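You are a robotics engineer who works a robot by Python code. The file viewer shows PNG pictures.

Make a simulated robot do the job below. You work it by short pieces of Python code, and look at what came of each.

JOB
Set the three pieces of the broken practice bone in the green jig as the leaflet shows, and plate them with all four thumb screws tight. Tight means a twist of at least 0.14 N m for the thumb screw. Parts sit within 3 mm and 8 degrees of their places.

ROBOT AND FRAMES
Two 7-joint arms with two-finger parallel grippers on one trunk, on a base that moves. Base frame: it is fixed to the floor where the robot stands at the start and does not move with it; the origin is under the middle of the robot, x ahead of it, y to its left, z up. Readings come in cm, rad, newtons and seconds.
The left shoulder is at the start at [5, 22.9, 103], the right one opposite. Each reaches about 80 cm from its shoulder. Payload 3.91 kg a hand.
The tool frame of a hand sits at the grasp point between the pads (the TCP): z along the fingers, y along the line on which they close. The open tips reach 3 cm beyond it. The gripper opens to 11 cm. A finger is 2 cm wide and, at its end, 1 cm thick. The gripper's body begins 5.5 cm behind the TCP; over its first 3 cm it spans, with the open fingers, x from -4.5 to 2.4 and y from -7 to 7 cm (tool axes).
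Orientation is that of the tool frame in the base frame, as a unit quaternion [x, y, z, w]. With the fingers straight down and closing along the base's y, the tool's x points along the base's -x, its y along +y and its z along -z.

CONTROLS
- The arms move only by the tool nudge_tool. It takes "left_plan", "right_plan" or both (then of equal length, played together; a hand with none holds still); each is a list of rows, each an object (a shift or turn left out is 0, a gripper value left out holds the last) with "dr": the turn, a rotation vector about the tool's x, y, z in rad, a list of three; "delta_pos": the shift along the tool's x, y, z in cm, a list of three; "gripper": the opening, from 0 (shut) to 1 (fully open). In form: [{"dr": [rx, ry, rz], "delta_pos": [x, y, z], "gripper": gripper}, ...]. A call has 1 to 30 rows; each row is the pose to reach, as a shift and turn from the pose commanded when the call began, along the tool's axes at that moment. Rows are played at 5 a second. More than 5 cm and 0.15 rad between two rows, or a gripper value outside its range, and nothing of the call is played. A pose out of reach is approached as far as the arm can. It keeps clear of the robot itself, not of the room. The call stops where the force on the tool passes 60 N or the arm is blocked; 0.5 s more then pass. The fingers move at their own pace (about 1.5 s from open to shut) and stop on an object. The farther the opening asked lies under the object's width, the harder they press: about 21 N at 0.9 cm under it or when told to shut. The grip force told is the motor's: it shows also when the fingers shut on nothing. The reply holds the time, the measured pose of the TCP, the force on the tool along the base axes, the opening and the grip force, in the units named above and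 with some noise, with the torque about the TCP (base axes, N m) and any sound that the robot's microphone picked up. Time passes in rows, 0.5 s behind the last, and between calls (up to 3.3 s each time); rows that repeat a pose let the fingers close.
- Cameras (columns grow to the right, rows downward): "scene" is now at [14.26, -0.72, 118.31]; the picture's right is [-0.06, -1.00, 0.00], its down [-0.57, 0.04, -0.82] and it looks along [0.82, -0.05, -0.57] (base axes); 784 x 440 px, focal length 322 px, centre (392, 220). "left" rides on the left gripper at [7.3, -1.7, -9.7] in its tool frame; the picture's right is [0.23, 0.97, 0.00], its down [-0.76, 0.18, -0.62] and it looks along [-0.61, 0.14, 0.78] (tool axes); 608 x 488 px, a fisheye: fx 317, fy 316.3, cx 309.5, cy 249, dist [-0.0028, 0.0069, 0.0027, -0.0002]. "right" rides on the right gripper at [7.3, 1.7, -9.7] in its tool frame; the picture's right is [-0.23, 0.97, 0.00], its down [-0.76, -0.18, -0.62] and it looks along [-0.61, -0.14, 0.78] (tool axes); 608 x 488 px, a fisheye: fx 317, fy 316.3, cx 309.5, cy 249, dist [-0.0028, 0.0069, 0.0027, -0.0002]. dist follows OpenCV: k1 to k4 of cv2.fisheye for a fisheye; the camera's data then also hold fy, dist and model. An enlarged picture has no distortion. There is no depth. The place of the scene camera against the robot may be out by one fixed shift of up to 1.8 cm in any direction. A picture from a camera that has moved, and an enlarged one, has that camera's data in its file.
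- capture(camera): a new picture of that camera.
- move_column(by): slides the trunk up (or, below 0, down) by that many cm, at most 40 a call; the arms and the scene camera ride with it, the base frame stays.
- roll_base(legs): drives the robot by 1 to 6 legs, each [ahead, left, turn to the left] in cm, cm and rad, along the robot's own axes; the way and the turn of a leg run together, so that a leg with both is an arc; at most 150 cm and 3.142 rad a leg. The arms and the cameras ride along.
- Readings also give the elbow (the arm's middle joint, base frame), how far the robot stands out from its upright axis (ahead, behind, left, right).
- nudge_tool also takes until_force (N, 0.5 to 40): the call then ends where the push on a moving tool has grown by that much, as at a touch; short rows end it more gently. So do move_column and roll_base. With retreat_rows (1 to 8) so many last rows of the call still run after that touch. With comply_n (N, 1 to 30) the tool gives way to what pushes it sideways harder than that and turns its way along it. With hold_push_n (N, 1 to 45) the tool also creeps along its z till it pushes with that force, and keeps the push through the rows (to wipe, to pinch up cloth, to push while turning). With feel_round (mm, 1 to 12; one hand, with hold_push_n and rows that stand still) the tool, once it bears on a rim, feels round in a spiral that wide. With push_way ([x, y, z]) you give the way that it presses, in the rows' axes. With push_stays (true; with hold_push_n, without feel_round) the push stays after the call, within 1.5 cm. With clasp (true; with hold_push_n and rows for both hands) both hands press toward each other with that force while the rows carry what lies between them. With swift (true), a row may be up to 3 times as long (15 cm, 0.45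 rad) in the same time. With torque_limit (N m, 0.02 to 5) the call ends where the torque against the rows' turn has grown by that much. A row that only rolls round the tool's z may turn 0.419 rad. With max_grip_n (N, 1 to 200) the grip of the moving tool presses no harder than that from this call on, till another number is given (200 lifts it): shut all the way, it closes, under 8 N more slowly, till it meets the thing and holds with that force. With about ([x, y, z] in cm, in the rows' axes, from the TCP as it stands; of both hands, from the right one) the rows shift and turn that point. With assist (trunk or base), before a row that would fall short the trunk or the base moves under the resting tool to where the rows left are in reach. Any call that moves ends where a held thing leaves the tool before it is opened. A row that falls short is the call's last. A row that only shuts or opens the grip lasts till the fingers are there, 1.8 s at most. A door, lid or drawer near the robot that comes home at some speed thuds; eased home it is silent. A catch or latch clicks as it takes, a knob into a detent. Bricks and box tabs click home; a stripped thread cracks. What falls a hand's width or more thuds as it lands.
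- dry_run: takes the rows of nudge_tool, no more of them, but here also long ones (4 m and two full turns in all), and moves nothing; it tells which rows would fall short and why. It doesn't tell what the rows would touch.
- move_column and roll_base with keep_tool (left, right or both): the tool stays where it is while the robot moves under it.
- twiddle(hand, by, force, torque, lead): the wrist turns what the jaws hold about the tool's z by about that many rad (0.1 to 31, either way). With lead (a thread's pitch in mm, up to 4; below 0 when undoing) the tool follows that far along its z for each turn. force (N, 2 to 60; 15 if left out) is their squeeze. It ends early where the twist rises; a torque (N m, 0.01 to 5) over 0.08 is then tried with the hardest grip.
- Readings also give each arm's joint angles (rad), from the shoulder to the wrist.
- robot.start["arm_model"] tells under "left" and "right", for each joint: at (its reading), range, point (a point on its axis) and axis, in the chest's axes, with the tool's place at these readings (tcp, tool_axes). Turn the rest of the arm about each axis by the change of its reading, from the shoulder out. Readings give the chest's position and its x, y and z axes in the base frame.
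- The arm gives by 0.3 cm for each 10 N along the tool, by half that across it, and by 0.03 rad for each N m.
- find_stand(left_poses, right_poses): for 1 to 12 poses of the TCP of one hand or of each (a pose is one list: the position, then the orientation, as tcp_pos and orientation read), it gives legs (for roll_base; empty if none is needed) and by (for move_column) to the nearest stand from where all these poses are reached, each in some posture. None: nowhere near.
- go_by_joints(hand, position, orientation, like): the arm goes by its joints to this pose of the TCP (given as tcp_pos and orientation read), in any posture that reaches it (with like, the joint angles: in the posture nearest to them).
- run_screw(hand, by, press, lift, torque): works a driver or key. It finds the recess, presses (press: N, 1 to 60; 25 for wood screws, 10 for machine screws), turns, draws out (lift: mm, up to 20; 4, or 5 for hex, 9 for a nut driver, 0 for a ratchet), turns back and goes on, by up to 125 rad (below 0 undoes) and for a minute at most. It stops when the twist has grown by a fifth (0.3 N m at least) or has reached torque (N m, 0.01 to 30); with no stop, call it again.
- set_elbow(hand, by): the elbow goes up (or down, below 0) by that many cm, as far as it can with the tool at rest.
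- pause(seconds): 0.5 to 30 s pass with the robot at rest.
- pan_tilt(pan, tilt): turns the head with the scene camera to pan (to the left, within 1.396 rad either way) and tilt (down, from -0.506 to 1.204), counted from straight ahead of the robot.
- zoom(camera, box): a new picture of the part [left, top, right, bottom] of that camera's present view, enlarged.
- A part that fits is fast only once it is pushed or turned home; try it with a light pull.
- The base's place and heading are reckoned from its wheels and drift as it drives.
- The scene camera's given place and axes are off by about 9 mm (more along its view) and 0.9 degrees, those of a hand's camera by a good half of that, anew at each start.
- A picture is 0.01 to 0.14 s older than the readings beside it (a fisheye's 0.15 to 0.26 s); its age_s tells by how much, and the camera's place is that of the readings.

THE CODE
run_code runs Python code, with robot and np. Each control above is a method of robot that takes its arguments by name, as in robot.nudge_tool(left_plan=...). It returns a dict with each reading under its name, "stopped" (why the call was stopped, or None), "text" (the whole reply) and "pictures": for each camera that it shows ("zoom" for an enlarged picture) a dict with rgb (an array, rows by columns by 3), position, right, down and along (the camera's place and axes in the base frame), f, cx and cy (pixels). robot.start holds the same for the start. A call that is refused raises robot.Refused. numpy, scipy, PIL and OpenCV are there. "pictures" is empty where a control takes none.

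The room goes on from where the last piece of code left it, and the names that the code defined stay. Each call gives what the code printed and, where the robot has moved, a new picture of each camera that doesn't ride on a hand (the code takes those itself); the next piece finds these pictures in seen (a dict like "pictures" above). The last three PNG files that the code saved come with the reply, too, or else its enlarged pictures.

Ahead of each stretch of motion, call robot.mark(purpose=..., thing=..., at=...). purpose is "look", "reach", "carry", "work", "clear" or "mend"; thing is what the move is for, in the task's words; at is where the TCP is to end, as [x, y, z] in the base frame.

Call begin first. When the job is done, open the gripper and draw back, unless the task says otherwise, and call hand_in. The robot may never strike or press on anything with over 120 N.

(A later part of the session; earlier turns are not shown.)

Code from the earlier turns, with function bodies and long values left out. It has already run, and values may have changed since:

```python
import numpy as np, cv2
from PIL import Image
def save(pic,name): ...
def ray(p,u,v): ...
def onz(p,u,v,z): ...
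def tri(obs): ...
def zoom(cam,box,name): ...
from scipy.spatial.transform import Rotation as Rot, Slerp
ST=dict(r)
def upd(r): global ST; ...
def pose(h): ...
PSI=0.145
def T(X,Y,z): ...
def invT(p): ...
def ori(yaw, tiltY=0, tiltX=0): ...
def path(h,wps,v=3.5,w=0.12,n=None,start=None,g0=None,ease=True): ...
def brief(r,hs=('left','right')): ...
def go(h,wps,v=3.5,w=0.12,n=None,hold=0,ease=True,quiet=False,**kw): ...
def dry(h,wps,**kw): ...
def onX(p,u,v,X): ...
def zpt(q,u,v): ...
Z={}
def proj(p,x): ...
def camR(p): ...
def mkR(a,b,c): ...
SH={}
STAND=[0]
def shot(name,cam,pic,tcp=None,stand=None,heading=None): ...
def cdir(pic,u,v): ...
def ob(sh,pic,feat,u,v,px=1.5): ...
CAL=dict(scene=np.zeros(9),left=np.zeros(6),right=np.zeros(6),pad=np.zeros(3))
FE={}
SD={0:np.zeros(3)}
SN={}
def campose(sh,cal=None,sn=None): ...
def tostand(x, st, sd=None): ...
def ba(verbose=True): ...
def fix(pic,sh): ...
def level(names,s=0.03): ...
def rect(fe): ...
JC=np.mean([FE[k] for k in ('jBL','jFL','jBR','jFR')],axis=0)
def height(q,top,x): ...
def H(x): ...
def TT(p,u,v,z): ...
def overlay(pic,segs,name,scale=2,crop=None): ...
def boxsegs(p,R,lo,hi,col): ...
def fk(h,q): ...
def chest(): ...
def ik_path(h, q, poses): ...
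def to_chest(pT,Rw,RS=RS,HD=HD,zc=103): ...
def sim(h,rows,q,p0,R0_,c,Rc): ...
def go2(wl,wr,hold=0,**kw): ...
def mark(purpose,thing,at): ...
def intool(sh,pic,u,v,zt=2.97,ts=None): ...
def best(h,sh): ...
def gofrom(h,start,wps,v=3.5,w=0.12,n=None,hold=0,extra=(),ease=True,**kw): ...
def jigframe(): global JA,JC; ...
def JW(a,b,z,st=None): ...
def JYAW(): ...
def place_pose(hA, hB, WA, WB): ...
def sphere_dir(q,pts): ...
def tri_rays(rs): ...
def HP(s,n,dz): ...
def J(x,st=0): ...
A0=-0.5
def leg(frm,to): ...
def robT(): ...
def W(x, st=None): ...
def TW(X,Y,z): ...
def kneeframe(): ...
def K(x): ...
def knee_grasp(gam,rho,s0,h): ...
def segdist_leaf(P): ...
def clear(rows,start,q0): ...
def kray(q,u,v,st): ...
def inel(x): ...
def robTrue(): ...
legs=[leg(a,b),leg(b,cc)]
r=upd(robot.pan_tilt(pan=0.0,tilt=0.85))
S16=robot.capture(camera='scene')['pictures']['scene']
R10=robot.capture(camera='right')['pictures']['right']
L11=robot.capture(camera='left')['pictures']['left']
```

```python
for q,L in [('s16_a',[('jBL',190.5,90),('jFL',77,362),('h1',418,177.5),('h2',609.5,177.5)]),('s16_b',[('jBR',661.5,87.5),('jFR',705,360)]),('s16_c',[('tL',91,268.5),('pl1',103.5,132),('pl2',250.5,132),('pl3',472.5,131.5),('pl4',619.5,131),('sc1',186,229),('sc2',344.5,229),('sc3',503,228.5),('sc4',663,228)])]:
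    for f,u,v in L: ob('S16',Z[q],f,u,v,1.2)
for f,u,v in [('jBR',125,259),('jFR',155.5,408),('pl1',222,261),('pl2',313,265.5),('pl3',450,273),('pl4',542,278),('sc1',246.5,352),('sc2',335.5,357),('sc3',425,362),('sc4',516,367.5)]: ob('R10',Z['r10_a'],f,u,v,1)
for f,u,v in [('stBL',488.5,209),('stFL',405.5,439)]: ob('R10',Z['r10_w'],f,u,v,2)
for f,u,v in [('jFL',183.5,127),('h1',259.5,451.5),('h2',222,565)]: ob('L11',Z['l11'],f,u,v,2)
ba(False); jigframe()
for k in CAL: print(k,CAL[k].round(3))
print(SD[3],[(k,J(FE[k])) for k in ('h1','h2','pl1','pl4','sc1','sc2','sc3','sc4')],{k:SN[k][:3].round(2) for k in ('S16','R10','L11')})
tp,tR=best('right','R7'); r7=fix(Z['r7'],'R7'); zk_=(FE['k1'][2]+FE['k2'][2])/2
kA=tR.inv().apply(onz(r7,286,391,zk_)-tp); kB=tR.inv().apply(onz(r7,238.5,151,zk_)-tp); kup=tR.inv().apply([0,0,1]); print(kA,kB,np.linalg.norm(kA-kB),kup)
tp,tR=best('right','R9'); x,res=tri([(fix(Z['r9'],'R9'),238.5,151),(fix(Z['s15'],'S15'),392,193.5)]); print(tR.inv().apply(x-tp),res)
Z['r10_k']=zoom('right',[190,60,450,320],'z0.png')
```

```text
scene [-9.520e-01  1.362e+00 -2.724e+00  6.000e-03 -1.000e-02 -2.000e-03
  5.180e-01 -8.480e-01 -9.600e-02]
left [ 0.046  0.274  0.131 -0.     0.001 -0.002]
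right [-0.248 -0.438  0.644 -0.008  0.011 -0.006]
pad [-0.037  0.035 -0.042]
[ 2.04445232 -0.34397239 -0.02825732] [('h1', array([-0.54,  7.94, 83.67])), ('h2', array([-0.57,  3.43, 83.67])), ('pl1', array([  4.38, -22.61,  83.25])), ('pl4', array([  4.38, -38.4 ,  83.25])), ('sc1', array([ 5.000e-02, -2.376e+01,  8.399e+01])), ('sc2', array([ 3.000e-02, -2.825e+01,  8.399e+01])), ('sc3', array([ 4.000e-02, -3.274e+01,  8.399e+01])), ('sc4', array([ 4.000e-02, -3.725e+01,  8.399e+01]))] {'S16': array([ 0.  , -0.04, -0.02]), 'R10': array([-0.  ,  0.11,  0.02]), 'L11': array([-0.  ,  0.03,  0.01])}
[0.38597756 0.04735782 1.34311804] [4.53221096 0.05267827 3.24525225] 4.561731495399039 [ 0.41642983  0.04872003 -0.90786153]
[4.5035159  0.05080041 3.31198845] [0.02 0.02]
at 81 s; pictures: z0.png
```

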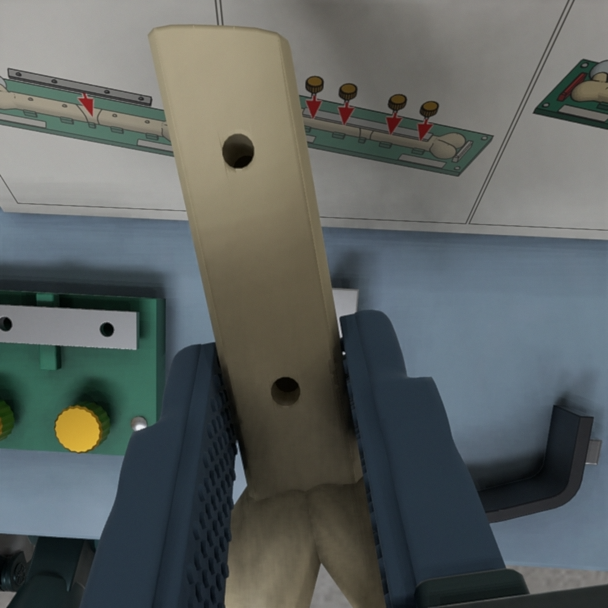

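```python
ZB=83.67
def pose_from(tA,tB,tup,WA,WB):
    e=tB-tA; e/=np.linalg.norm(e); w=WB-WA; w/=np.linalg.norm(w)
    R_,_=Rot.align_vectors([w,[0,0,1]],[e,tup],weights=[np.inf,1]); return (WA+WB)/2-R_.apply((tA+tB)/2),R_
kB=(kB+np.array([4.50,0.05,3.31]))/2
pp,Rp=pose_from(kA,kB,kup,JW(A0,-7.9,ZB),JW(A0,-3.4,ZB)); print(J(pp,3),Rp.as_quat())
st=best('right','R10'); SL=Slerp([0,1],Rot.concatenate([st[1],Rp]))
wps=[(JW(1.0,-24,94),SL(0.6)),(pp+JW(0,-1.2,4.2)-JW(0,0,0),SL(0.98)),(pp+[0,0,1.8],Rp)]
rows=path('right',wps,v=2.8,w=0.1,start=st); print(len(rows),robot.dry_run(right_plan=rows)['text'])
o=sim('right',rows,ST['right_joint angles'],*st,*chest()); print(o[-1])
mark('carry','knee piece to the green jig',pp)
r=upd(robot.nudge_tool(right_plan=rows+[rows[-1]]*2)); brief(r,('right',))
Z['r11']=zoom('right',[150,0,470,320],'z0.png'); shot('R11','right',Z['r11'])
Z['s17']=zoom('scene',[290,190,480,297],'z1.png'); shot('S17','scene',Z['s17'])
```

```text
[-0.6  -8.85 84.72] [-0.64422664 -0.73296341 -0.1620486   0.14655006]
18 every row is in reach
(array([ 1.75444443,  0.60976572, -1.75673389,  2.13374645, -1.50019158,
        0.98333074, -0.08026882]), np.float64(2.2836954893414362e-07))
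stopped: None t 84.7
right pos [75.83, -31.61, 86.44] q [0.645, 0.733, 0.163, -0.143] F [0.2, 0.0, -1.4] T [-0.01, -0.01, 0.01] w 2.58 gf 20.8 j [1.745, 0.613, -1.742, 2.138, -1.51, 0.998, -0.073] elb [74.98, -69.47, 107.55]
  > right joints allow a turn about the tool's z of: [3.142, -2.793]
  > stops so far: 1
at 85 s; pictures: scene, z0.png, z1.png
```

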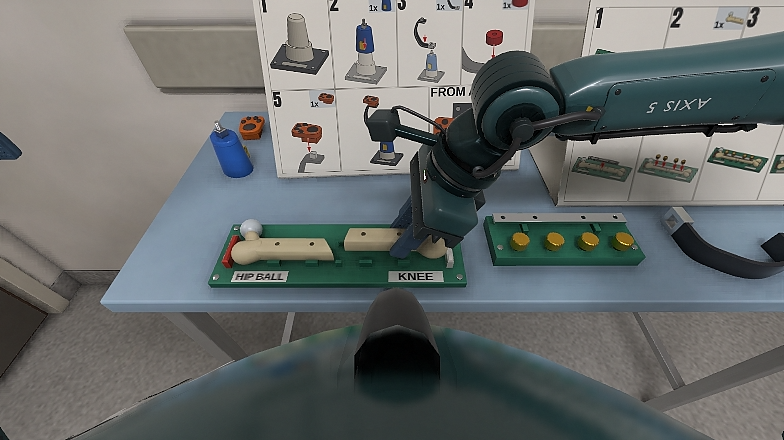

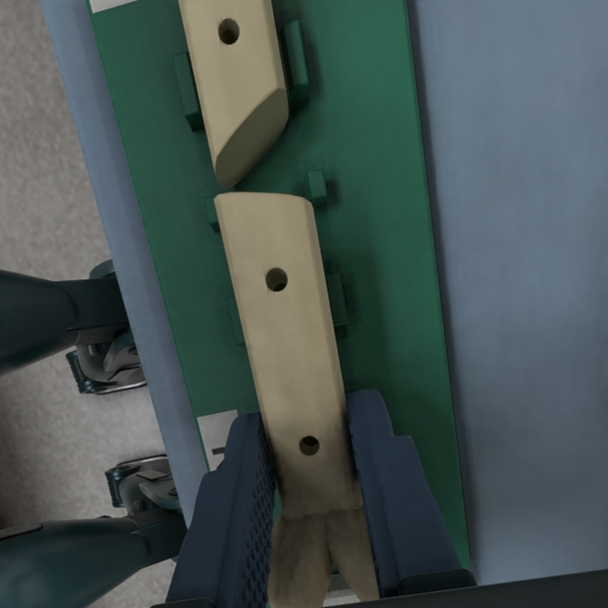

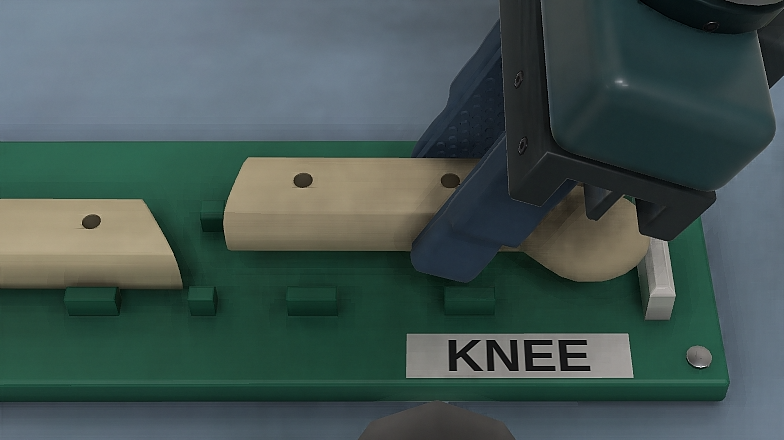

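```python
ob('S17',Z['s17'],'jFR',699,356.5,1);ob('S17',Z['s17'],'h2',91.5,221.5,1);ob('R11',Z['r11'],'h2',228.5,31.5,1.2)
ob('S17',Z['s17'],'kB11',303,180.5,.8);ob('S17',Z['s17'],'kA11',450.5,180.5,.8);ob('R11',Z['r11'],'kB11',276.5,279.5,.8);ob('R11',Z['r11'],'kA11',309.5,445.5,.8)
ba(False); jigframe(); print(J(FE['kB11']),J(FE['kA11']),J(FE['h2']),SN['R11'].round(3),SH['R11']['d'],J(best('right','R11')[0],3))
s17=fix(Z['s17'],'S17'); print('blocks',[J(onz(s17,u,v,JC[2]-.08),3) for u,v in [(287,315),(338,315),(446,315),(496,315),(645,320)]])
```

```text
[-0.47 -3.39 85.59] [-0.48 -7.92 85.59] [-0.54  3.44 83.63] [-0.087  0.075  0.003  0.     0.     0.   ] [0.19 0.03 0.21] [-0.58 -8.86 86.55]
blocks [array([-2.49, -2.69, 81.25]), array([-2.49, -4.32, 81.25]), array([-2.5 , -7.78, 81.25]), array([-2.5 , -9.38, 81.25]), array([ -2.7 , -14.13,  81.25])]
at 85 s; pictures: none, as the robot has not moved
```

```python
tp,tR=best('right','R11')
dd=JW(-0.04,0.0,0)-JW(0,0,0)
r=gofrom('right',(tp,tR),[(tp+dd+[0,0,-1.7],tR)],v=0.35,ease=False,hold=1,until_force=3)
Z['r12']=zoom('right',[150,0,470,320],'z0.png'); shot('R12','right',Z['r12'])
Z['s18']=zoom('scene',[290,190,480,297],'z1.png'); shot('S18','scene',Z['s18'])
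```

```text
stopped: stopped in row 6 (right hand): the force on the tool changed by as much as was asked; the commanded pose now lies on the row's line, as far along as the tool got t 86.3
right pos [75.71, -31.49, 85.35] q [0.645, 0.733, 0.163, -0.143] F [1.0, -0.2, 0.1] T [0.02, 0.0, 0.0] w 2.58 gf 20.9 j [1.733, 0.606, -1.768, 2.138, -1.541, 0.974, -0.063] elb [75.29, -69.3, 107.34]
  > right joints allow a turn about the tool's z of: [4.014, -2.793]
  > stops so far: 1
  > stopped in row 6 (right hand): the force on the tool changed by as much as was asked; the commanded pose now lies on the row's line, as far along as the tool got
at 86 s; pictures: scene, z0.png, z1.png
```

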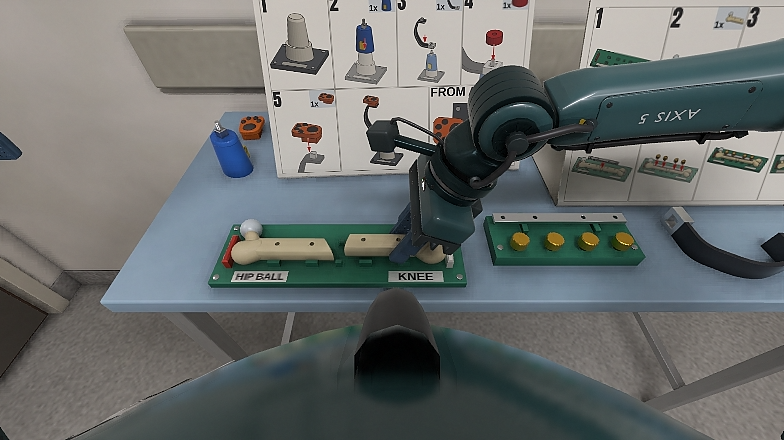

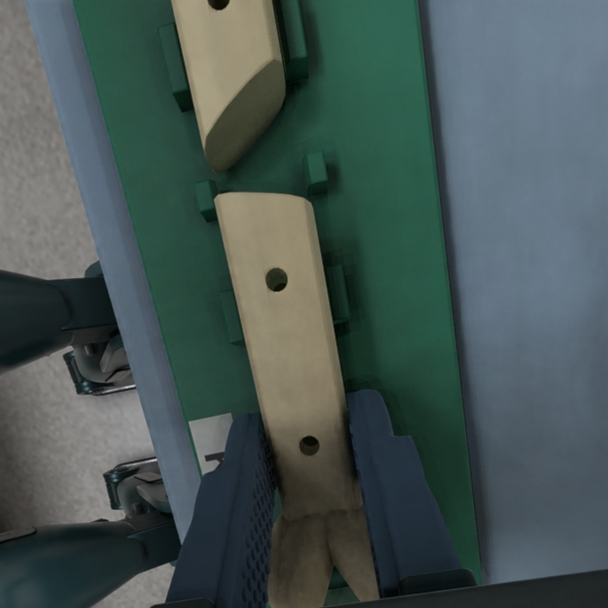

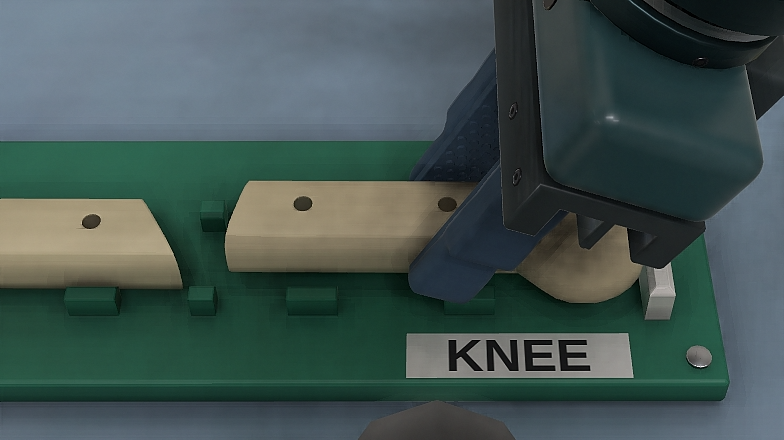

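```python
x,res=tri([(fix(Z['r12'],'R12'),276.5,279.5),(fix(Z['s18'],'S18'),302.5,204)]); print(J(x,3),res)
for q,sh,st_,pts in [('s13_w','S13',1,[(277,188),(374,224),(387,159),(340,145)]),('r10_w','R10',3,[(131,349),(238,325),(192,272),(145,283)]),('r5_w','R5',2,[(259,115),(285,168),(312,132),(294,107)])]:
    qq=fix(Z[q],sh); print(q,[W(onz(qq,u,v,82.42),st_).round(2)[:2] for u,v in pts])
Image.fromarray(Z['s13_w']['rgb']).crop((250,125,430,295)).resize((900,850),Image.BICUBIC).save('z0.png')
Image.fromarray(Z['r10_w']['rgb']).crop((70,235,260,375)).resize((950,700),Image.BICUBIC).save('z1.png')
Image.fromarray(Z['r5_w']['rgb']).crop((245,90,360,200)).resize((920,880),Image.BICUBIC).save('z2.png')
r12=fix(Z['r12'],'R12'); s18=fix(Z['s18'],'S18')
print('hip cut',[J(onz(s18,u,v,83.65),3) for u,v in [(143,199),(163,235)]],'knee cut',[J(onz(s18,u,v,x[2]),3) for u,v in [(247,182),(229,220)]])
```

```text
[-0.53 -3.28 84.52] [0.05 0.05]
s13_w [array([  8.35, -98.02]), array([   9.22, -101.32]), array([ 10.87, -99.38]), array([ 10.37, -97.84])]
r10_w [array([  8.24, -97.95]), array([   9.26, -101.26]), array([ 10.95, -99.29]), array([ 10.5 , -97.86])]
r5_w [array([  8.13, -97.77]), array([   9.04, -100.94]), array([ 10.73, -99.29]), array([ 10.01, -97.72])]
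hip cut [array([ 0.38,  2.02, 83.65]), array([-1.06,  1.19, 83.65])] knee cut [array([ 0.37, -1.42, 84.52]), array([-1.14, -1.  , 84.52])]
at 86 s; pictures: z0.png, z1.png, z2.png
```

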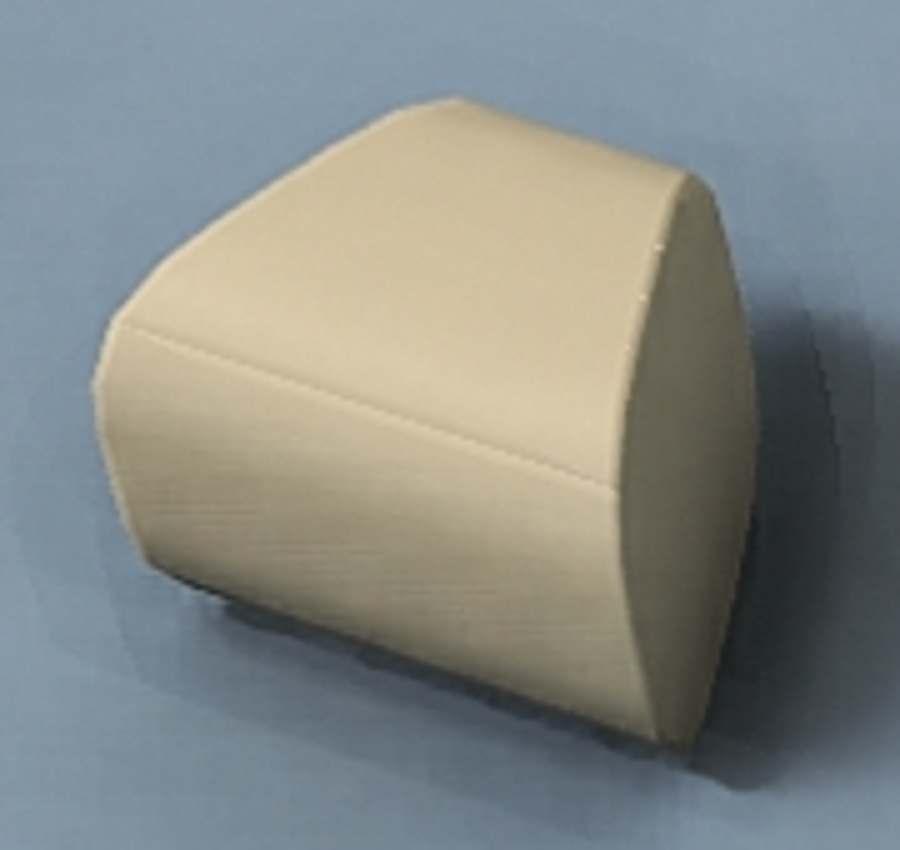

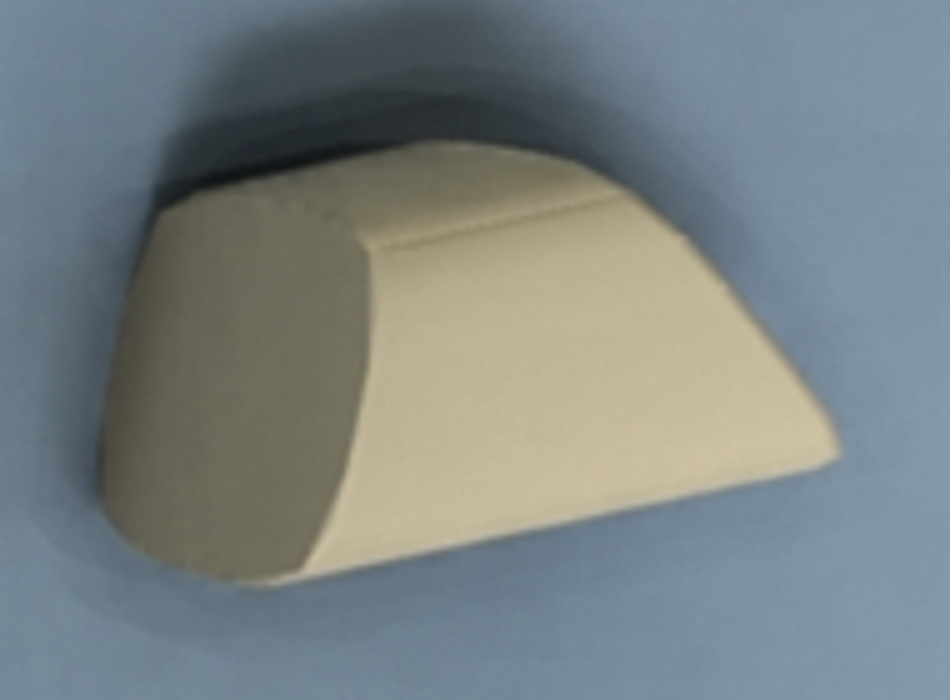

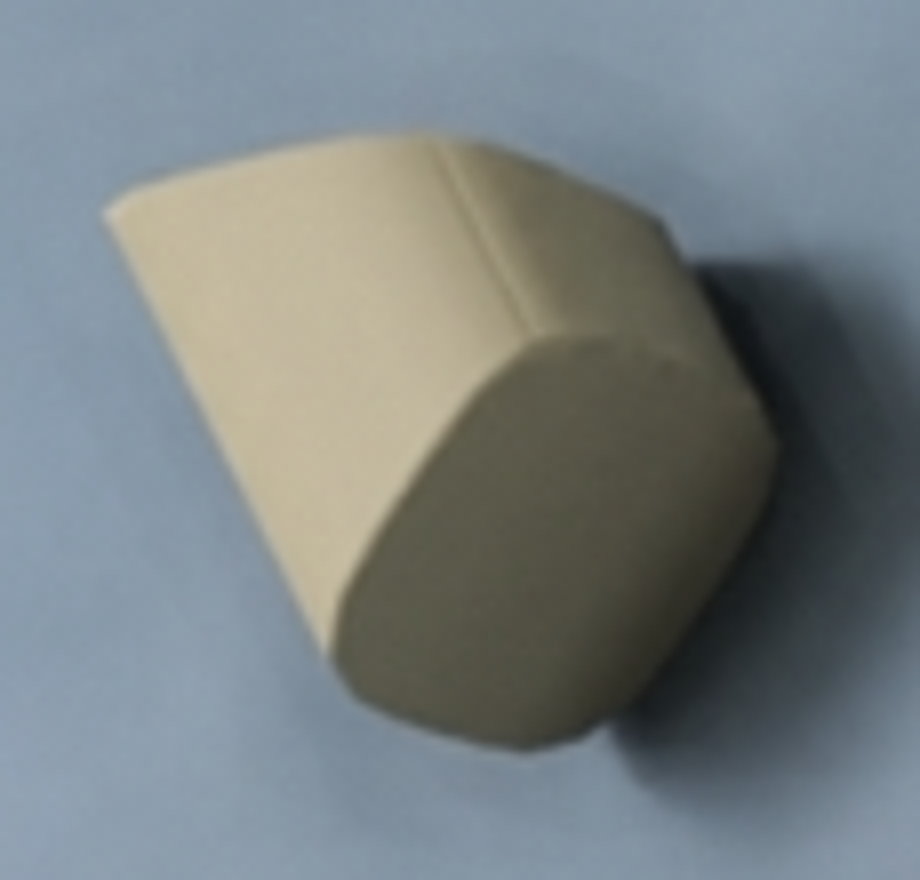

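```python
wd=np.array([1.0,-3.33,0]); wd/=np.linalg.norm(wd); un=np.array([-wd[1],wd[0],0])
wc=np.array([8.25,-97.95,0])+un*1.08+wd*1.4; print(wc)
yw_w=np.arctan2(un[1],un[0])+PSI+SD[3][2]+np.pi/2-2*np.pi
pw=TW(wc[0],wc[1],83.6); tp,tR=best('right','R12'); zt=tR.apply([0,0,1])
y0=JYAW()-np.pi/2
wps=[(tp-zt*3.2+[0,0,0.8],tR,0.33),(TW(6,-52,95),ori(y0-0.7,0,0.2),0.4),(TW(6.5,-78,96),ori(y0-1.9),0.42),(pw+[0,0,5.8],ori(yw_w),0.42)]
rest=path('right',wps,v=3.6,w=0.14,start=(tp,tR),g0=0.29); print(len(rest))
print(robot.dry_run(right_plan=rest)['text'])
o=sim('right',rest,ST['right_joint angles'],tp,tR,*chest()); c,Rc=chest()
for q,e in o[::4]+[o[-1]]: print(q.round(2),round(e,3),W(Rc@fk('right',q)[0][3]+c).round(0))
```

```text
[  9.68702329 -98.98022525   0.        ]
27
every row is in reach
[ 1.75  0.61 -1.76  2.14 -1.52  0.99 -0.07] 0.0 [  1. -76. 107.]
[ 1.88  0.71 -1.69  2.17 -1.32  1.14  0.04] 0.0 [ -1. -79. 111.]
[ 2.04  0.91 -1.73  2.14 -1.14  1.41  0.34] 0.0 [ -6. -83. 112.]
[ 2.14  1.2  -1.81  2.14 -1.2   1.6   0.62] 0.0 [-14. -88. 110.]
[ 2.2   1.41 -1.86  1.98 -1.34  1.82  0.81] 0.0 [-19. -90. 107.]
[ 2.18  1.5  -1.9   1.67 -1.5   1.84  0.95] 0.0 [-21. -91. 105.]
[ 2.09  1.44 -1.98  1.29 -1.54  1.69  1.05] 0.0 [-20. -91. 105.]
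[ 2.07  1.43 -1.99  1.22 -1.53  1.67  1.05] 0.0 [-19. -90. 105.]
at 86 s; pictures: scene
```

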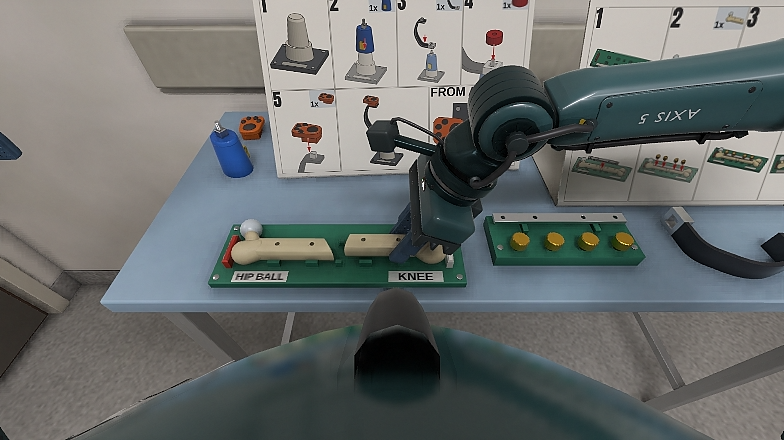

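```python
d0=[float(x) for x in tR.inv().apply(JW(0.02,-0.1,0.03)-JW(0,0,0))]
mark('clear','knee piece in the green jig',tp-zt*3.2)
r=upd(robot.nudge_tool(right_plan=[{'delta_pos':d0},{'delta_pos':d0,'gripper':0.29}])); brief(r,('right',))
Z['r13']=zoom('right',[150,0,470,320],'z0.png'); shot('R13','right',Z['r13'])
Z['s19']=zoom('scene',[290,190,480,297],'z1.png'); shot('S19','scene',Z['s19'])
```

```text
stopped: None t 87.0
right pos [75.72, -31.57, 85.27] q [0.645, 0.733, 0.162, -0.143] F [0.9, 0.2, 0.7] T [-0.01, 0.0, -0.02] w 3.12 gf 0.0 j [1.733, 0.611, -1.768, 2.14, -1.539, 0.974, -0.066] elb [75.15, -69.56, 107.04]
  > right joints allow a turn about the tool's z of: [4.014, -2.793]
  > stops so far: 1
at 87 s; pictures: scene, z0.png, z1.png
```

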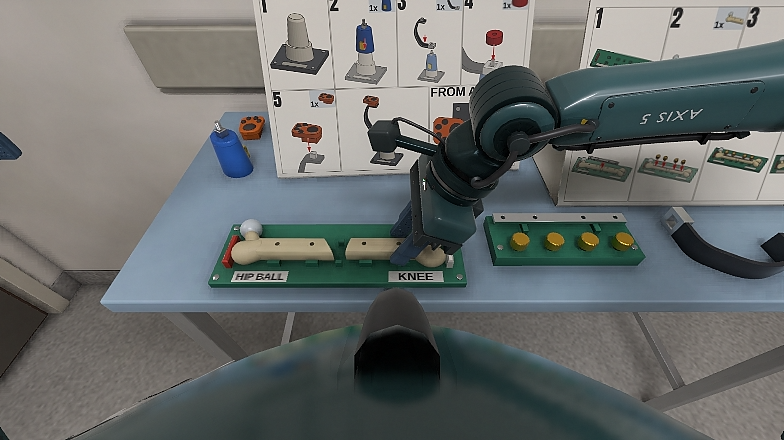

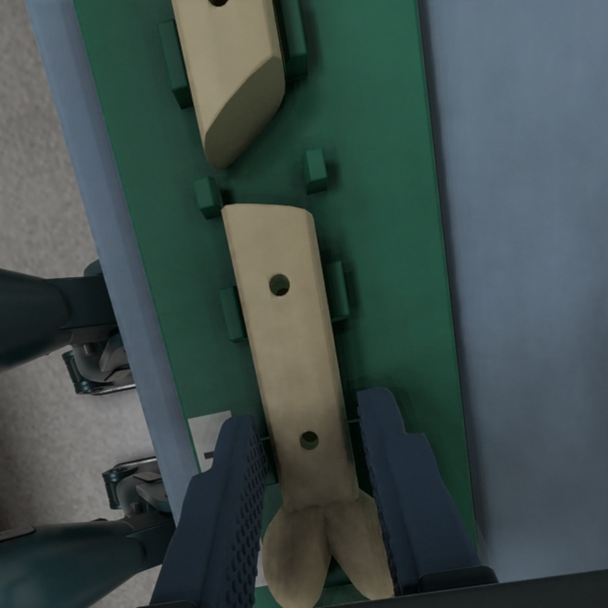

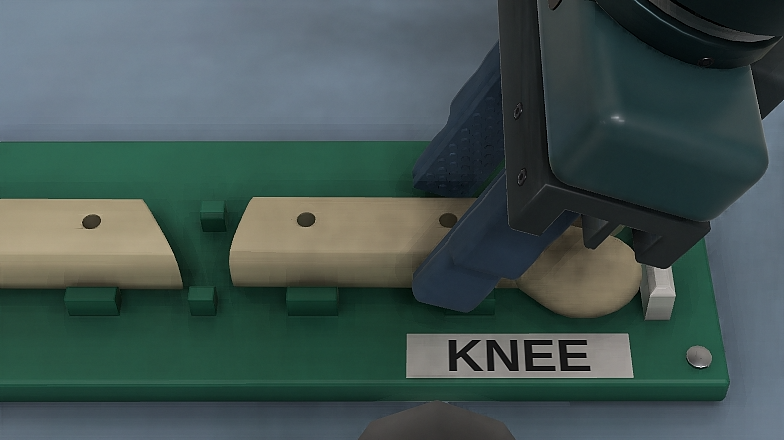

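```python
tp,tR=best('right','R13')
rest=path('right',wps,v=3.6,w=0.14,start=(tp,tR),g0=0.29)
mark('reach','wedge piece of the practice bone',pw)
r=upd(robot.nudge_tool(right_plan=rest+[rest[-1]])); brief(r,('right',))
R14=robot.capture(camera='right')['pictures']['right']; shot('R14','right',R14); save(R14,'right.png')
Z['r14']=zoom('right',[230,110,390,270],'z0.png')
Z['s20']=zoom('scene',[290,205,470,306],'z1.png'); shot('S20','scene',Z['s20'])
```

```text
stopped: None t 93.0
right pos [85.94, -91.15, 89.5] q [0.836, -0.549, 0.0, -0.001] F [-0.2, -0.3, -0.5] T [-0.01, 0.03, -0.02] w 4.59 gf 0.1 j [2.028, 1.431, -1.944, 1.22, -1.538, 1.665, 1.052] elb [56.33, -85.87, 105.39]
  > right joints allow a turn about the tool's z of: [1.92, -4.014]
  > stops so far: 1
at 93 s; pictures: scene, right.png, z0.png, z1.png
```

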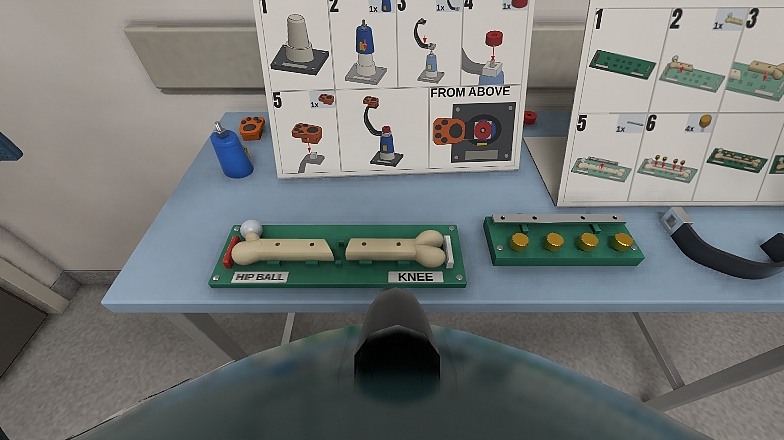

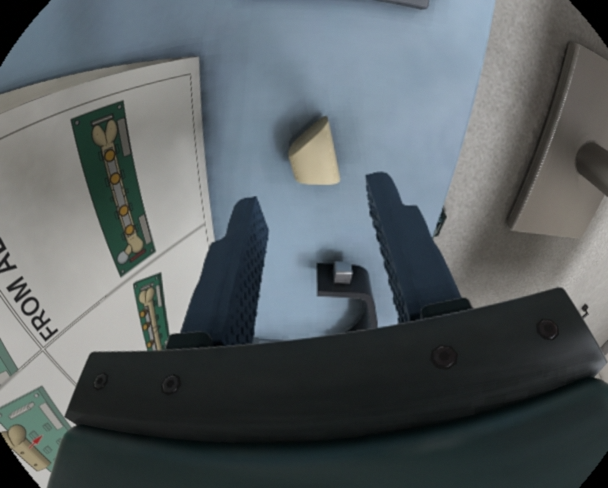

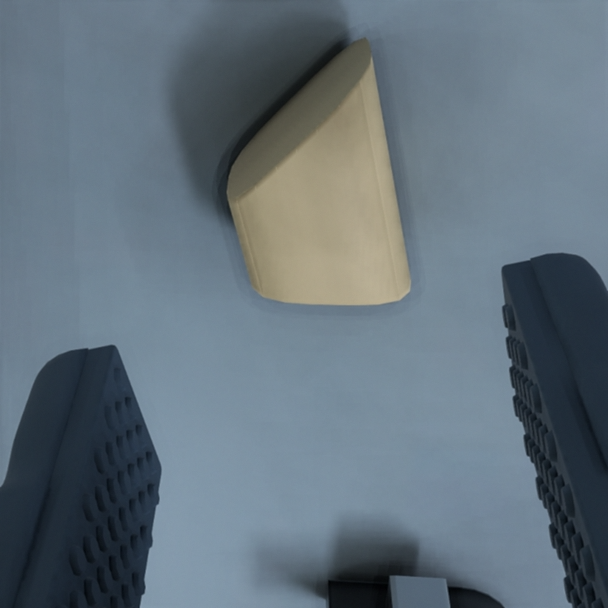

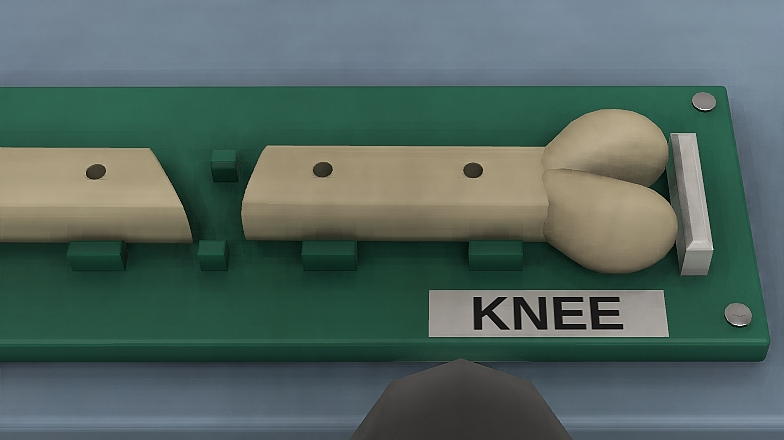

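```python
ob('S20',Z['s20'],'jFR',738,314.5,1);ob('S20',Z['s20'],'jBR',704,101,1);ob('S20',Z['s20'],'h2',96,171.5,1)
ob('S20',Z['s20'],'h3',322.5,170,1);ob('S20',Z['s20'],'h4',473,170,1);ob('R13',Z['r13'],'h3',279.5,285,1);ob('R13',Z['r13'],'h4',309.5,440,1)
ba(False); jigframe(); print([(k,J(FE[k])) for k in ('h1','h2','h3','h4')])
tp,tR=best('right','R14'); zt=tp[2]-82.42
print('top',[intool('R14',Z['r14'],u,v,zt) for u,v in [(240,200),(262,293),(362,85),(397,299),(285,303),(375,304)]])
print('equator',[intool('R14',Z['r14'],u,v,zt+1.2) for u,v in [(227,192),(252,286),(367,39),(411,288)]])
s20=fix(Z['s20'],'S20')
print('hip cut',[J(onz(s20,u,v,83.65),3) for u,v in [(150,149),(171,186)]],'knee cut',[J(onz(s20,u,v,83.65),3) for u,v in [(266,147),(248,185)]])
```

```text
[('h1', array([-0.53,  7.95, 83.63])), ('h2', array([-0.54,  3.45, 83.62])), ('h3', array([-0.55, -3.36, 83.69])), ('h4', array([-0.57, -7.86, 83.71]))]
top [array([ 0.82, -1.01,  7.09]), array([-0.75, -1.05,  7.09]), array([2.08, 1.11, 7.09]), array([-1.33,  1.05,  7.09]), array([-1.  , -0.73,  7.09]), array([-1.34,  0.69,  7.09])]
equator [array([ 0.53, -1.35,  8.29]), array([-1.17, -1.35,  8.29]), array([2.34, 1.29, 8.29]), array([-1.8 ,  1.3 ,  8.29])]
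hip cut [array([ 0.29,  1.95, 83.65]), array([-1.1 ,  1.12, 83.65])] knee cut [array([ 0.36, -1.58, 83.65]), array([-1.07, -1.16, 83.65])]
at 93 s; pictures: none, as the robot has not moved
```

```python
r=gofrom('right',(tp,tR),[(np.r_[tp[:2],83.62],tR,0.38)],v=1.6,extra=[0.0,0.0])
Z['r15']=zoom('right',[230,150,390,310],'z0.png'); shot('R15','right',Z['r15'])
tp,tR=best('right','R15'); print(tp)
```

```text
stopped: None t 95.3
right pos [85.94, -91.2, 83.51] q [0.836, -0.549, -0.001, -0.001] F [-0.4, -0.1, -0.3] T [-0.04, -0.02, -0.01] w 2.52 gf 21.0 j [1.895, 1.443, -1.981, 1.236, -1.503, 1.501, 1.054] elb [56.53, -86.09, 104.61]
  > right joints allow a turn about the tool's z of: [1.92, -4.014]
  > stops so far: 1
[ 86.04333735 -91.13915013  83.62225382]
at 95 s; pictures: scene, z0.png
```

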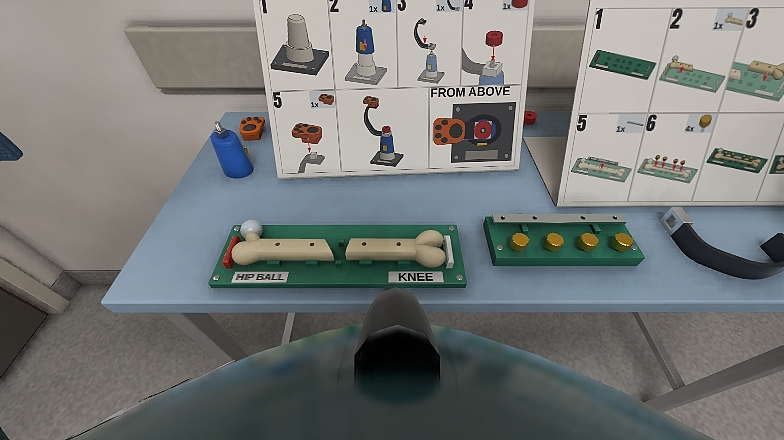

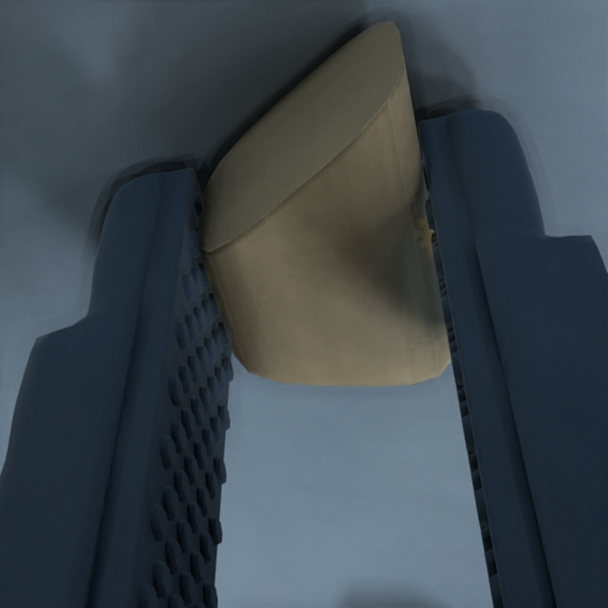

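```python
zt=tp[2]-82.42
E1=np.array([intool('R15',Z['r15'],u,v,zt) for u,v in [(255,226),(300,188),(360,134)]]); E2=np.array([intool('R15',Z['r15'],u,v,zt) for u,v in [(295,384),(350,387),(405,385)]]); print(E1,E2)
f1=np.polyfit(E1[:,1],E1[:,0],1); f2=np.polyfit(E2[:,1],E2[:,0],1); print(np.degrees(np.arctan([f1[0],f2[0]])),f1[1],f2[1])
xm=(f1[1]+f2[1])/2; wzt=zt
pp=JW(-0.54,0.07-xm,83.65+zt); Rp=ori(JYAW()-np.pi/2); y0=JYAW()-np.pi/2
wps=[(tp+[0,0,4],ori(yw_w+0.08)),(TW(7,-80,93),ori(y0-2.0)),(TW(6.3,-52,93),ori(y0-0.8)),(pp+JW(0,-2.0,5.5)-JW(0,0,0),ori(y0-0.05)),(pp+[0,0,3.1],Rp)]
rows=path('right',wps,v=3.8,w=0.14,start=(tp,tR)); print(len(rows),robot.dry_run(right_plan=rows)['text'])
mark('carry','wedge piece into the gap in the green jig',pp)
rows=rows+[rows[-1]]*min(2,30-len(rows))
r=upd(robot.nudge_tool(right_plan=rows)); brief(r,('right',))
Z['r16']=zoom('right',[200,70,420,290],'z0.png'); shot('R16','right',Z['r16'])
Z['s21']=zoom('scene',[270,205,410,284],'z1.png'); shot('S21','scene',Z['s21'])
```

```text
[[ 1.07 -0.52  1.2 ]
 [ 1.41  0.04  1.2 ]
 [ 1.87  0.74  1.2 ]] [[-1.09 -0.58  1.2 ]
 [-1.27  0.04  1.2 ]
 [-1.38  0.66  1.2 ]]
[ 32.44948112 -13.16323249] 1.3948946135831382 -1.2373118279569895
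26 every row is in reach
stopped: None t 101.0
right pos [74.8, -22.83, 87.85] q [0.667, 0.745, 0.001, 0.001] F [0.2, -0.2, -0.6] T [-0.04, 0.0, -0.02] w 2.52 gf 20.6 j [1.834, 0.047, -1.719, 1.689, -1.325, 1.41, 0.033] elb [77.1, -52.35, 111.1]
  > right joints allow a turn about the tool's z of: [3.491, -2.967]
  > stops so far: 1
at 101 s; pictures: scene, z0.png, z1.png
```

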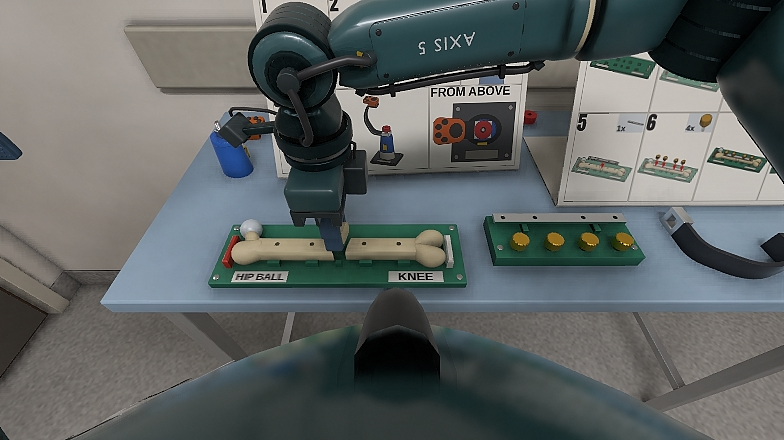

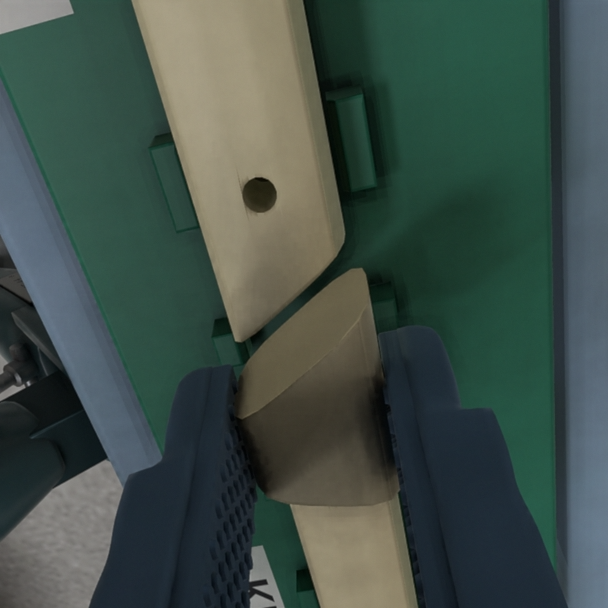

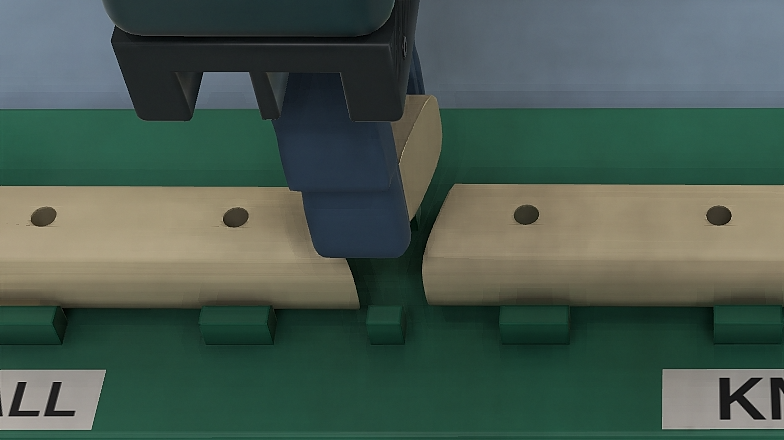

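```python
ob('R16',Z['r16'],'h2',259.5,194.5,1)
for f,u,v in [('h1',43.5,216),('h2',236,217),('h3',526.5,214.5),('h4',719,215.5)]: ob('S21',Z['s21'],f,u,v,1)
ba(False); jigframe(); tp,tR=best('right','R16'); print(J(tp,3),SN['R16'].round(3),SH['R16']['d'])
r16=fix(Z['r16'],'R16'); s21=fix(Z['s21'],'S21'); zw=tp[2]-wzt
def line(P): P=np.array(P); f=np.polyfit(P[:,0]+0.54,P[:,1],1); return np.degrees(np.arctan(f[0])).round(1),f[1].round(2)
print('hip edge (hand)',line([J(onz(r16,u,v,83.63),3) for u,v in [(262,326),(290,301),(325,269)]]))
print('wedge hip side (hand)',line([J(onz(r16,u,v,zw),3) for u,v in [(270,401),(305,373),(343,339)]]))
print('wedge knee side (hand)',line([J(onz(r16,u,v,zw),3) for u,v in [(298,504),(335,506),(370,505)]]))
print('wedge knee side (scene)',[J(onz(s21,u,v,zw),3) for u,v in [(403,155),(420,115),(427,100)]])
print('knee edge (scene)',line([J(onz(s21,u,v,83.68),3) for u,v in [(452,187),(441,208),(430,233)]]),'hip (scene)',line([J(onz(s20,u,v,83.63),3) for u,v in [(151,151),(161,168),(171,186)]]))
print('finger tip (scene)',[J(onz(s21,u,v,tp[2]-2.96),3) for u,v in [(316,257),(409,257)]])
```

```text
[-3.600e-01  4.000e-02  8.787e+01] [ 0.035  0.117 -0.031  0.    -0.    -0.   ] [0.33 0.11 0.1 ]
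hip edge (hand) (np.float64(30.3), np.float64(1.39))
wedge hip side (hand) (np.float64(30.9), np.float64(1.34))
wedge knee side (hand) (np.float64(-13.9), np.float64(-1.15))
wedge knee side (scene) [array([-1.14, -0.9 , 86.67]), array([ 1.000e-02, -1.160e+00,  8.667e+01]), array([ 0.46, -1.27, 86.67])]
knee edge (scene) (np.float64(-16.0), np.float64(-1.29)) hip (scene) (np.float64(30.4), np.float64(1.45))
finger tip (scene) [array([-2.61,  1.08, 84.91]), array([-2.62, -0.98, 84.91])]
at 101 s; pictures: none, as the robot has not moved
```

```python
dd=JW(-0.13,-0.06,0)-JW(0,0,0)
r=gofrom('right',(tp,tR),[(tp+dd+[0,0,-0.35],tR),(tp+dd+[0,0,-3.0],tR)],v=0.4,ease=False,hold=1,until_force=2.5)
Z['r17']=zoom('right',[200,70,420,290],'z0.png'); shot('R17','right',Z['r17'])
Z['s22']=zoom('scene',[270,205,410,284],'z1.png'); shot('S22','scene',Z['s22'])
```

```text
stopped: stopped in row 4 (right hand): the force on the tool changed by as much as was asked; the commanded pose now lies on the row's line, as far along as the tool got t 102.3
right pos [74.78, -22.83, 87.11] q [0.665, 0.747, 0.0, 0.001] F [-0.8, 1.3, 0.1] T [0.0, 0.0, 0.02] w 2.52 gf 21.1 j [1.824, 0.045, -1.728, 1.696, -1.337, 1.4, 0.033] elb [77.18, -52.34, 110.65]
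  > right joints allow a turn about the tool's z of: [3.491, -2.967]
  > stops so far: 1
  > stopped in row 4 (right hand): the force on the tool changed by as much as was asked; the commanded pose now lies on the row's line, as far along as the tool got
at 102 s; pictures: scene, z0.png, z1.png
```

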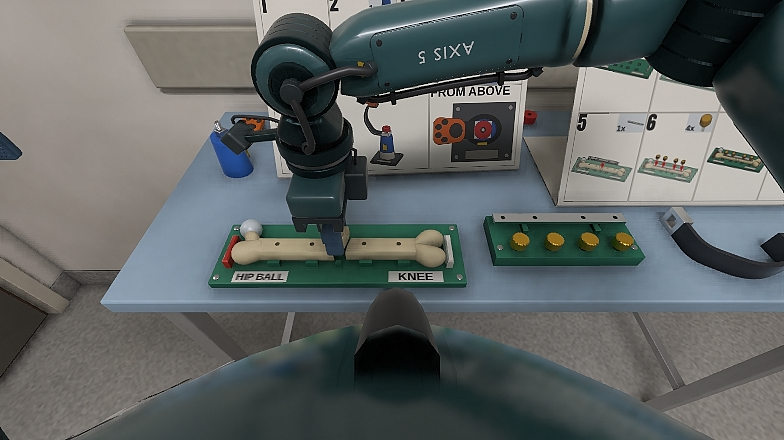

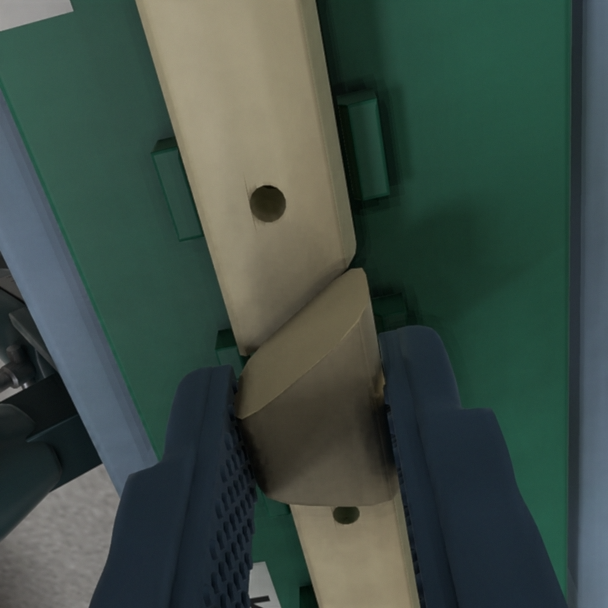

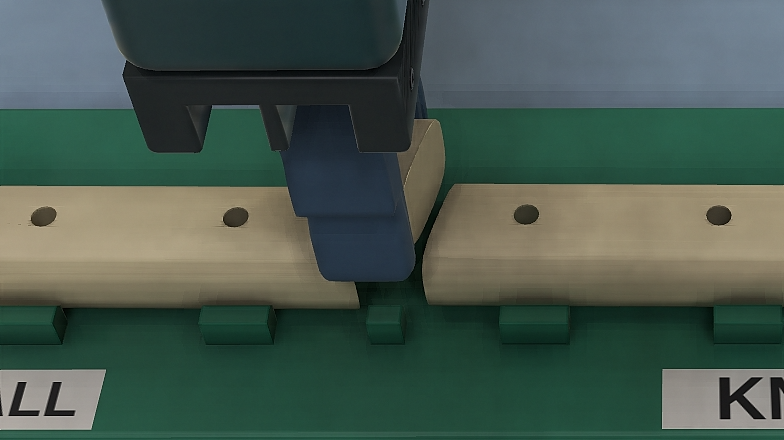

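```python
Z['s22b']=zoom('scene',[325,222,373,262],'z0.png')
Z['r17b']=zoom('right',[265,145,345,225],'z1.png')
ob('R17',Z['r17'],'h2',267.5,203.5,1); ob('R17',Z['r17'],'h3',346,514,2)
for f,u,v in [('h1',43.5,216),('h2',236,217),('h3',526.5,214.5),('h4',719,215.5)]: ob('S22',Z['s22'],f,u,v,1)
ba(False); tp,tR=best('right','R17'); print(J(tp,3),SN['R17'].round(3),SH['R17']['d'])
s22=fix(Z['s22'],'S22'); r17=fix(Z['r17'],'R17'); zw=tp[2]-wzt
print('finger tip (scene)',[J(onz(s22,u,v,tp[2]-2.96),3) for u,v in [(322,281),(414,281)]])
print('wedge bottom knee side',line([J(onz(s22,u,v,zw-2.4),3) for u,v in [(418,237),(428,214),(438,190)]]))
print('wedge hip side top (hand)',line([J(onz(r17,u,v,zw),3) for u,v in [(270,401),(305,373),(343,339)]]),'knee side',line([J(onz(r17,u,v,zw),3) for u,v in [(298,504),(335,506),(370,505)]]))
```

```text
[-0.51 -0.   87.15] [-0.004  0.043 -0.02   0.     0.    -0.   ] [0.16 0.14 0.13]
finger tip (scene) [array([-2.75,  1.04, 84.19]), array([-2.75, -1.02, 84.19])]
wedge bottom knee side (np.float64(-13.7), np.float64(-0.99))
wedge hip side top (hand) (np.float64(31.2), np.float64(1.39)) knee side (np.float64(-13.6), np.float64(-1.23))
at 102 s; pictures: z0.png, z1.png
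```

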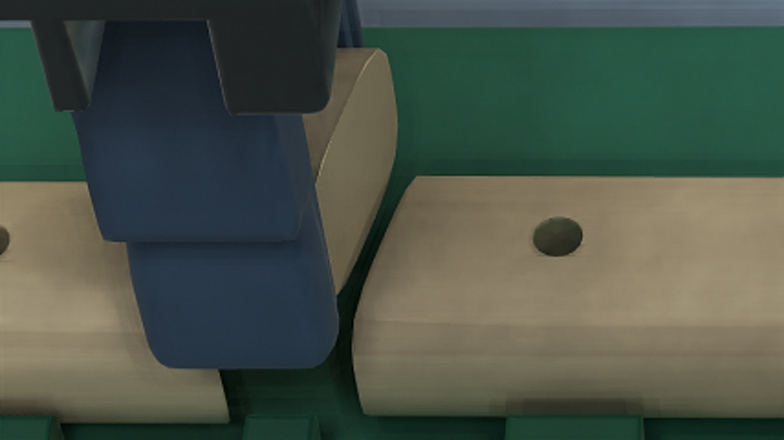

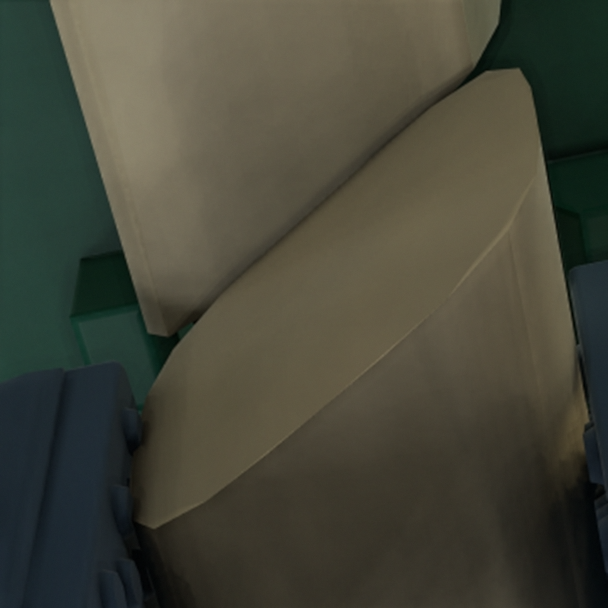

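```python
dd=JW(0.02,-0.14,0)-JW(0,0,0)
rows=path('right',[(tp+dd*0.5+[0,0,0.1],tR)],n=1,start=(tp,tR))+path('right',[(tp+dd+[0,0,0.08],tR)],n=1,start=(tp,tR))
for dz in (-0.15,-0.45,-0.8,-1.2,-1.6,-1.95,-2.2,-2.25): rows+=path('right',[(tp+dd+[0,0,dz],tR)],n=1,start=(tp,tR))
r=upd(robot.nudge_tool(right_plan=rows,until_force=3)); brief(r,('right',))
Z['r18']=zoom('right',[200,70,420,290],'z0.png'); shot('R18','right',Z['r18'])
Z['s23']=zoom('scene',[270,205,410,284],'z1.png'); shot('S23','scene',Z['s23'])
```

```text
stopped: stopped in row 7 (right hand): the force on the tool changed by as much as was asked; the commanded pose now lies on the row's line, as far along as the tool got t 104.3
right pos [74.83, -22.82, 86.08] q [0.665, 0.747, 0.0, 0.001] F [-0.2, 0.0, -0.3] T [0.01, 0.03, 0.0] w 2.52 gf 20.7 j [1.806, 0.047, -1.744, 1.703, -1.356, 1.384, 0.038] elb [77.38, -52.46, 110.36]
  > right joints allow a turn about the tool's z of: [3.491, -2.967]
  > stops so far: 1
  > stopped in row 7 (right hand): the force on the tool changed by as much as was asked; the commanded pose now lies on the row's line, as far along as the tool got
at 104 s; pictures: scene, z0.png, z1.png
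```

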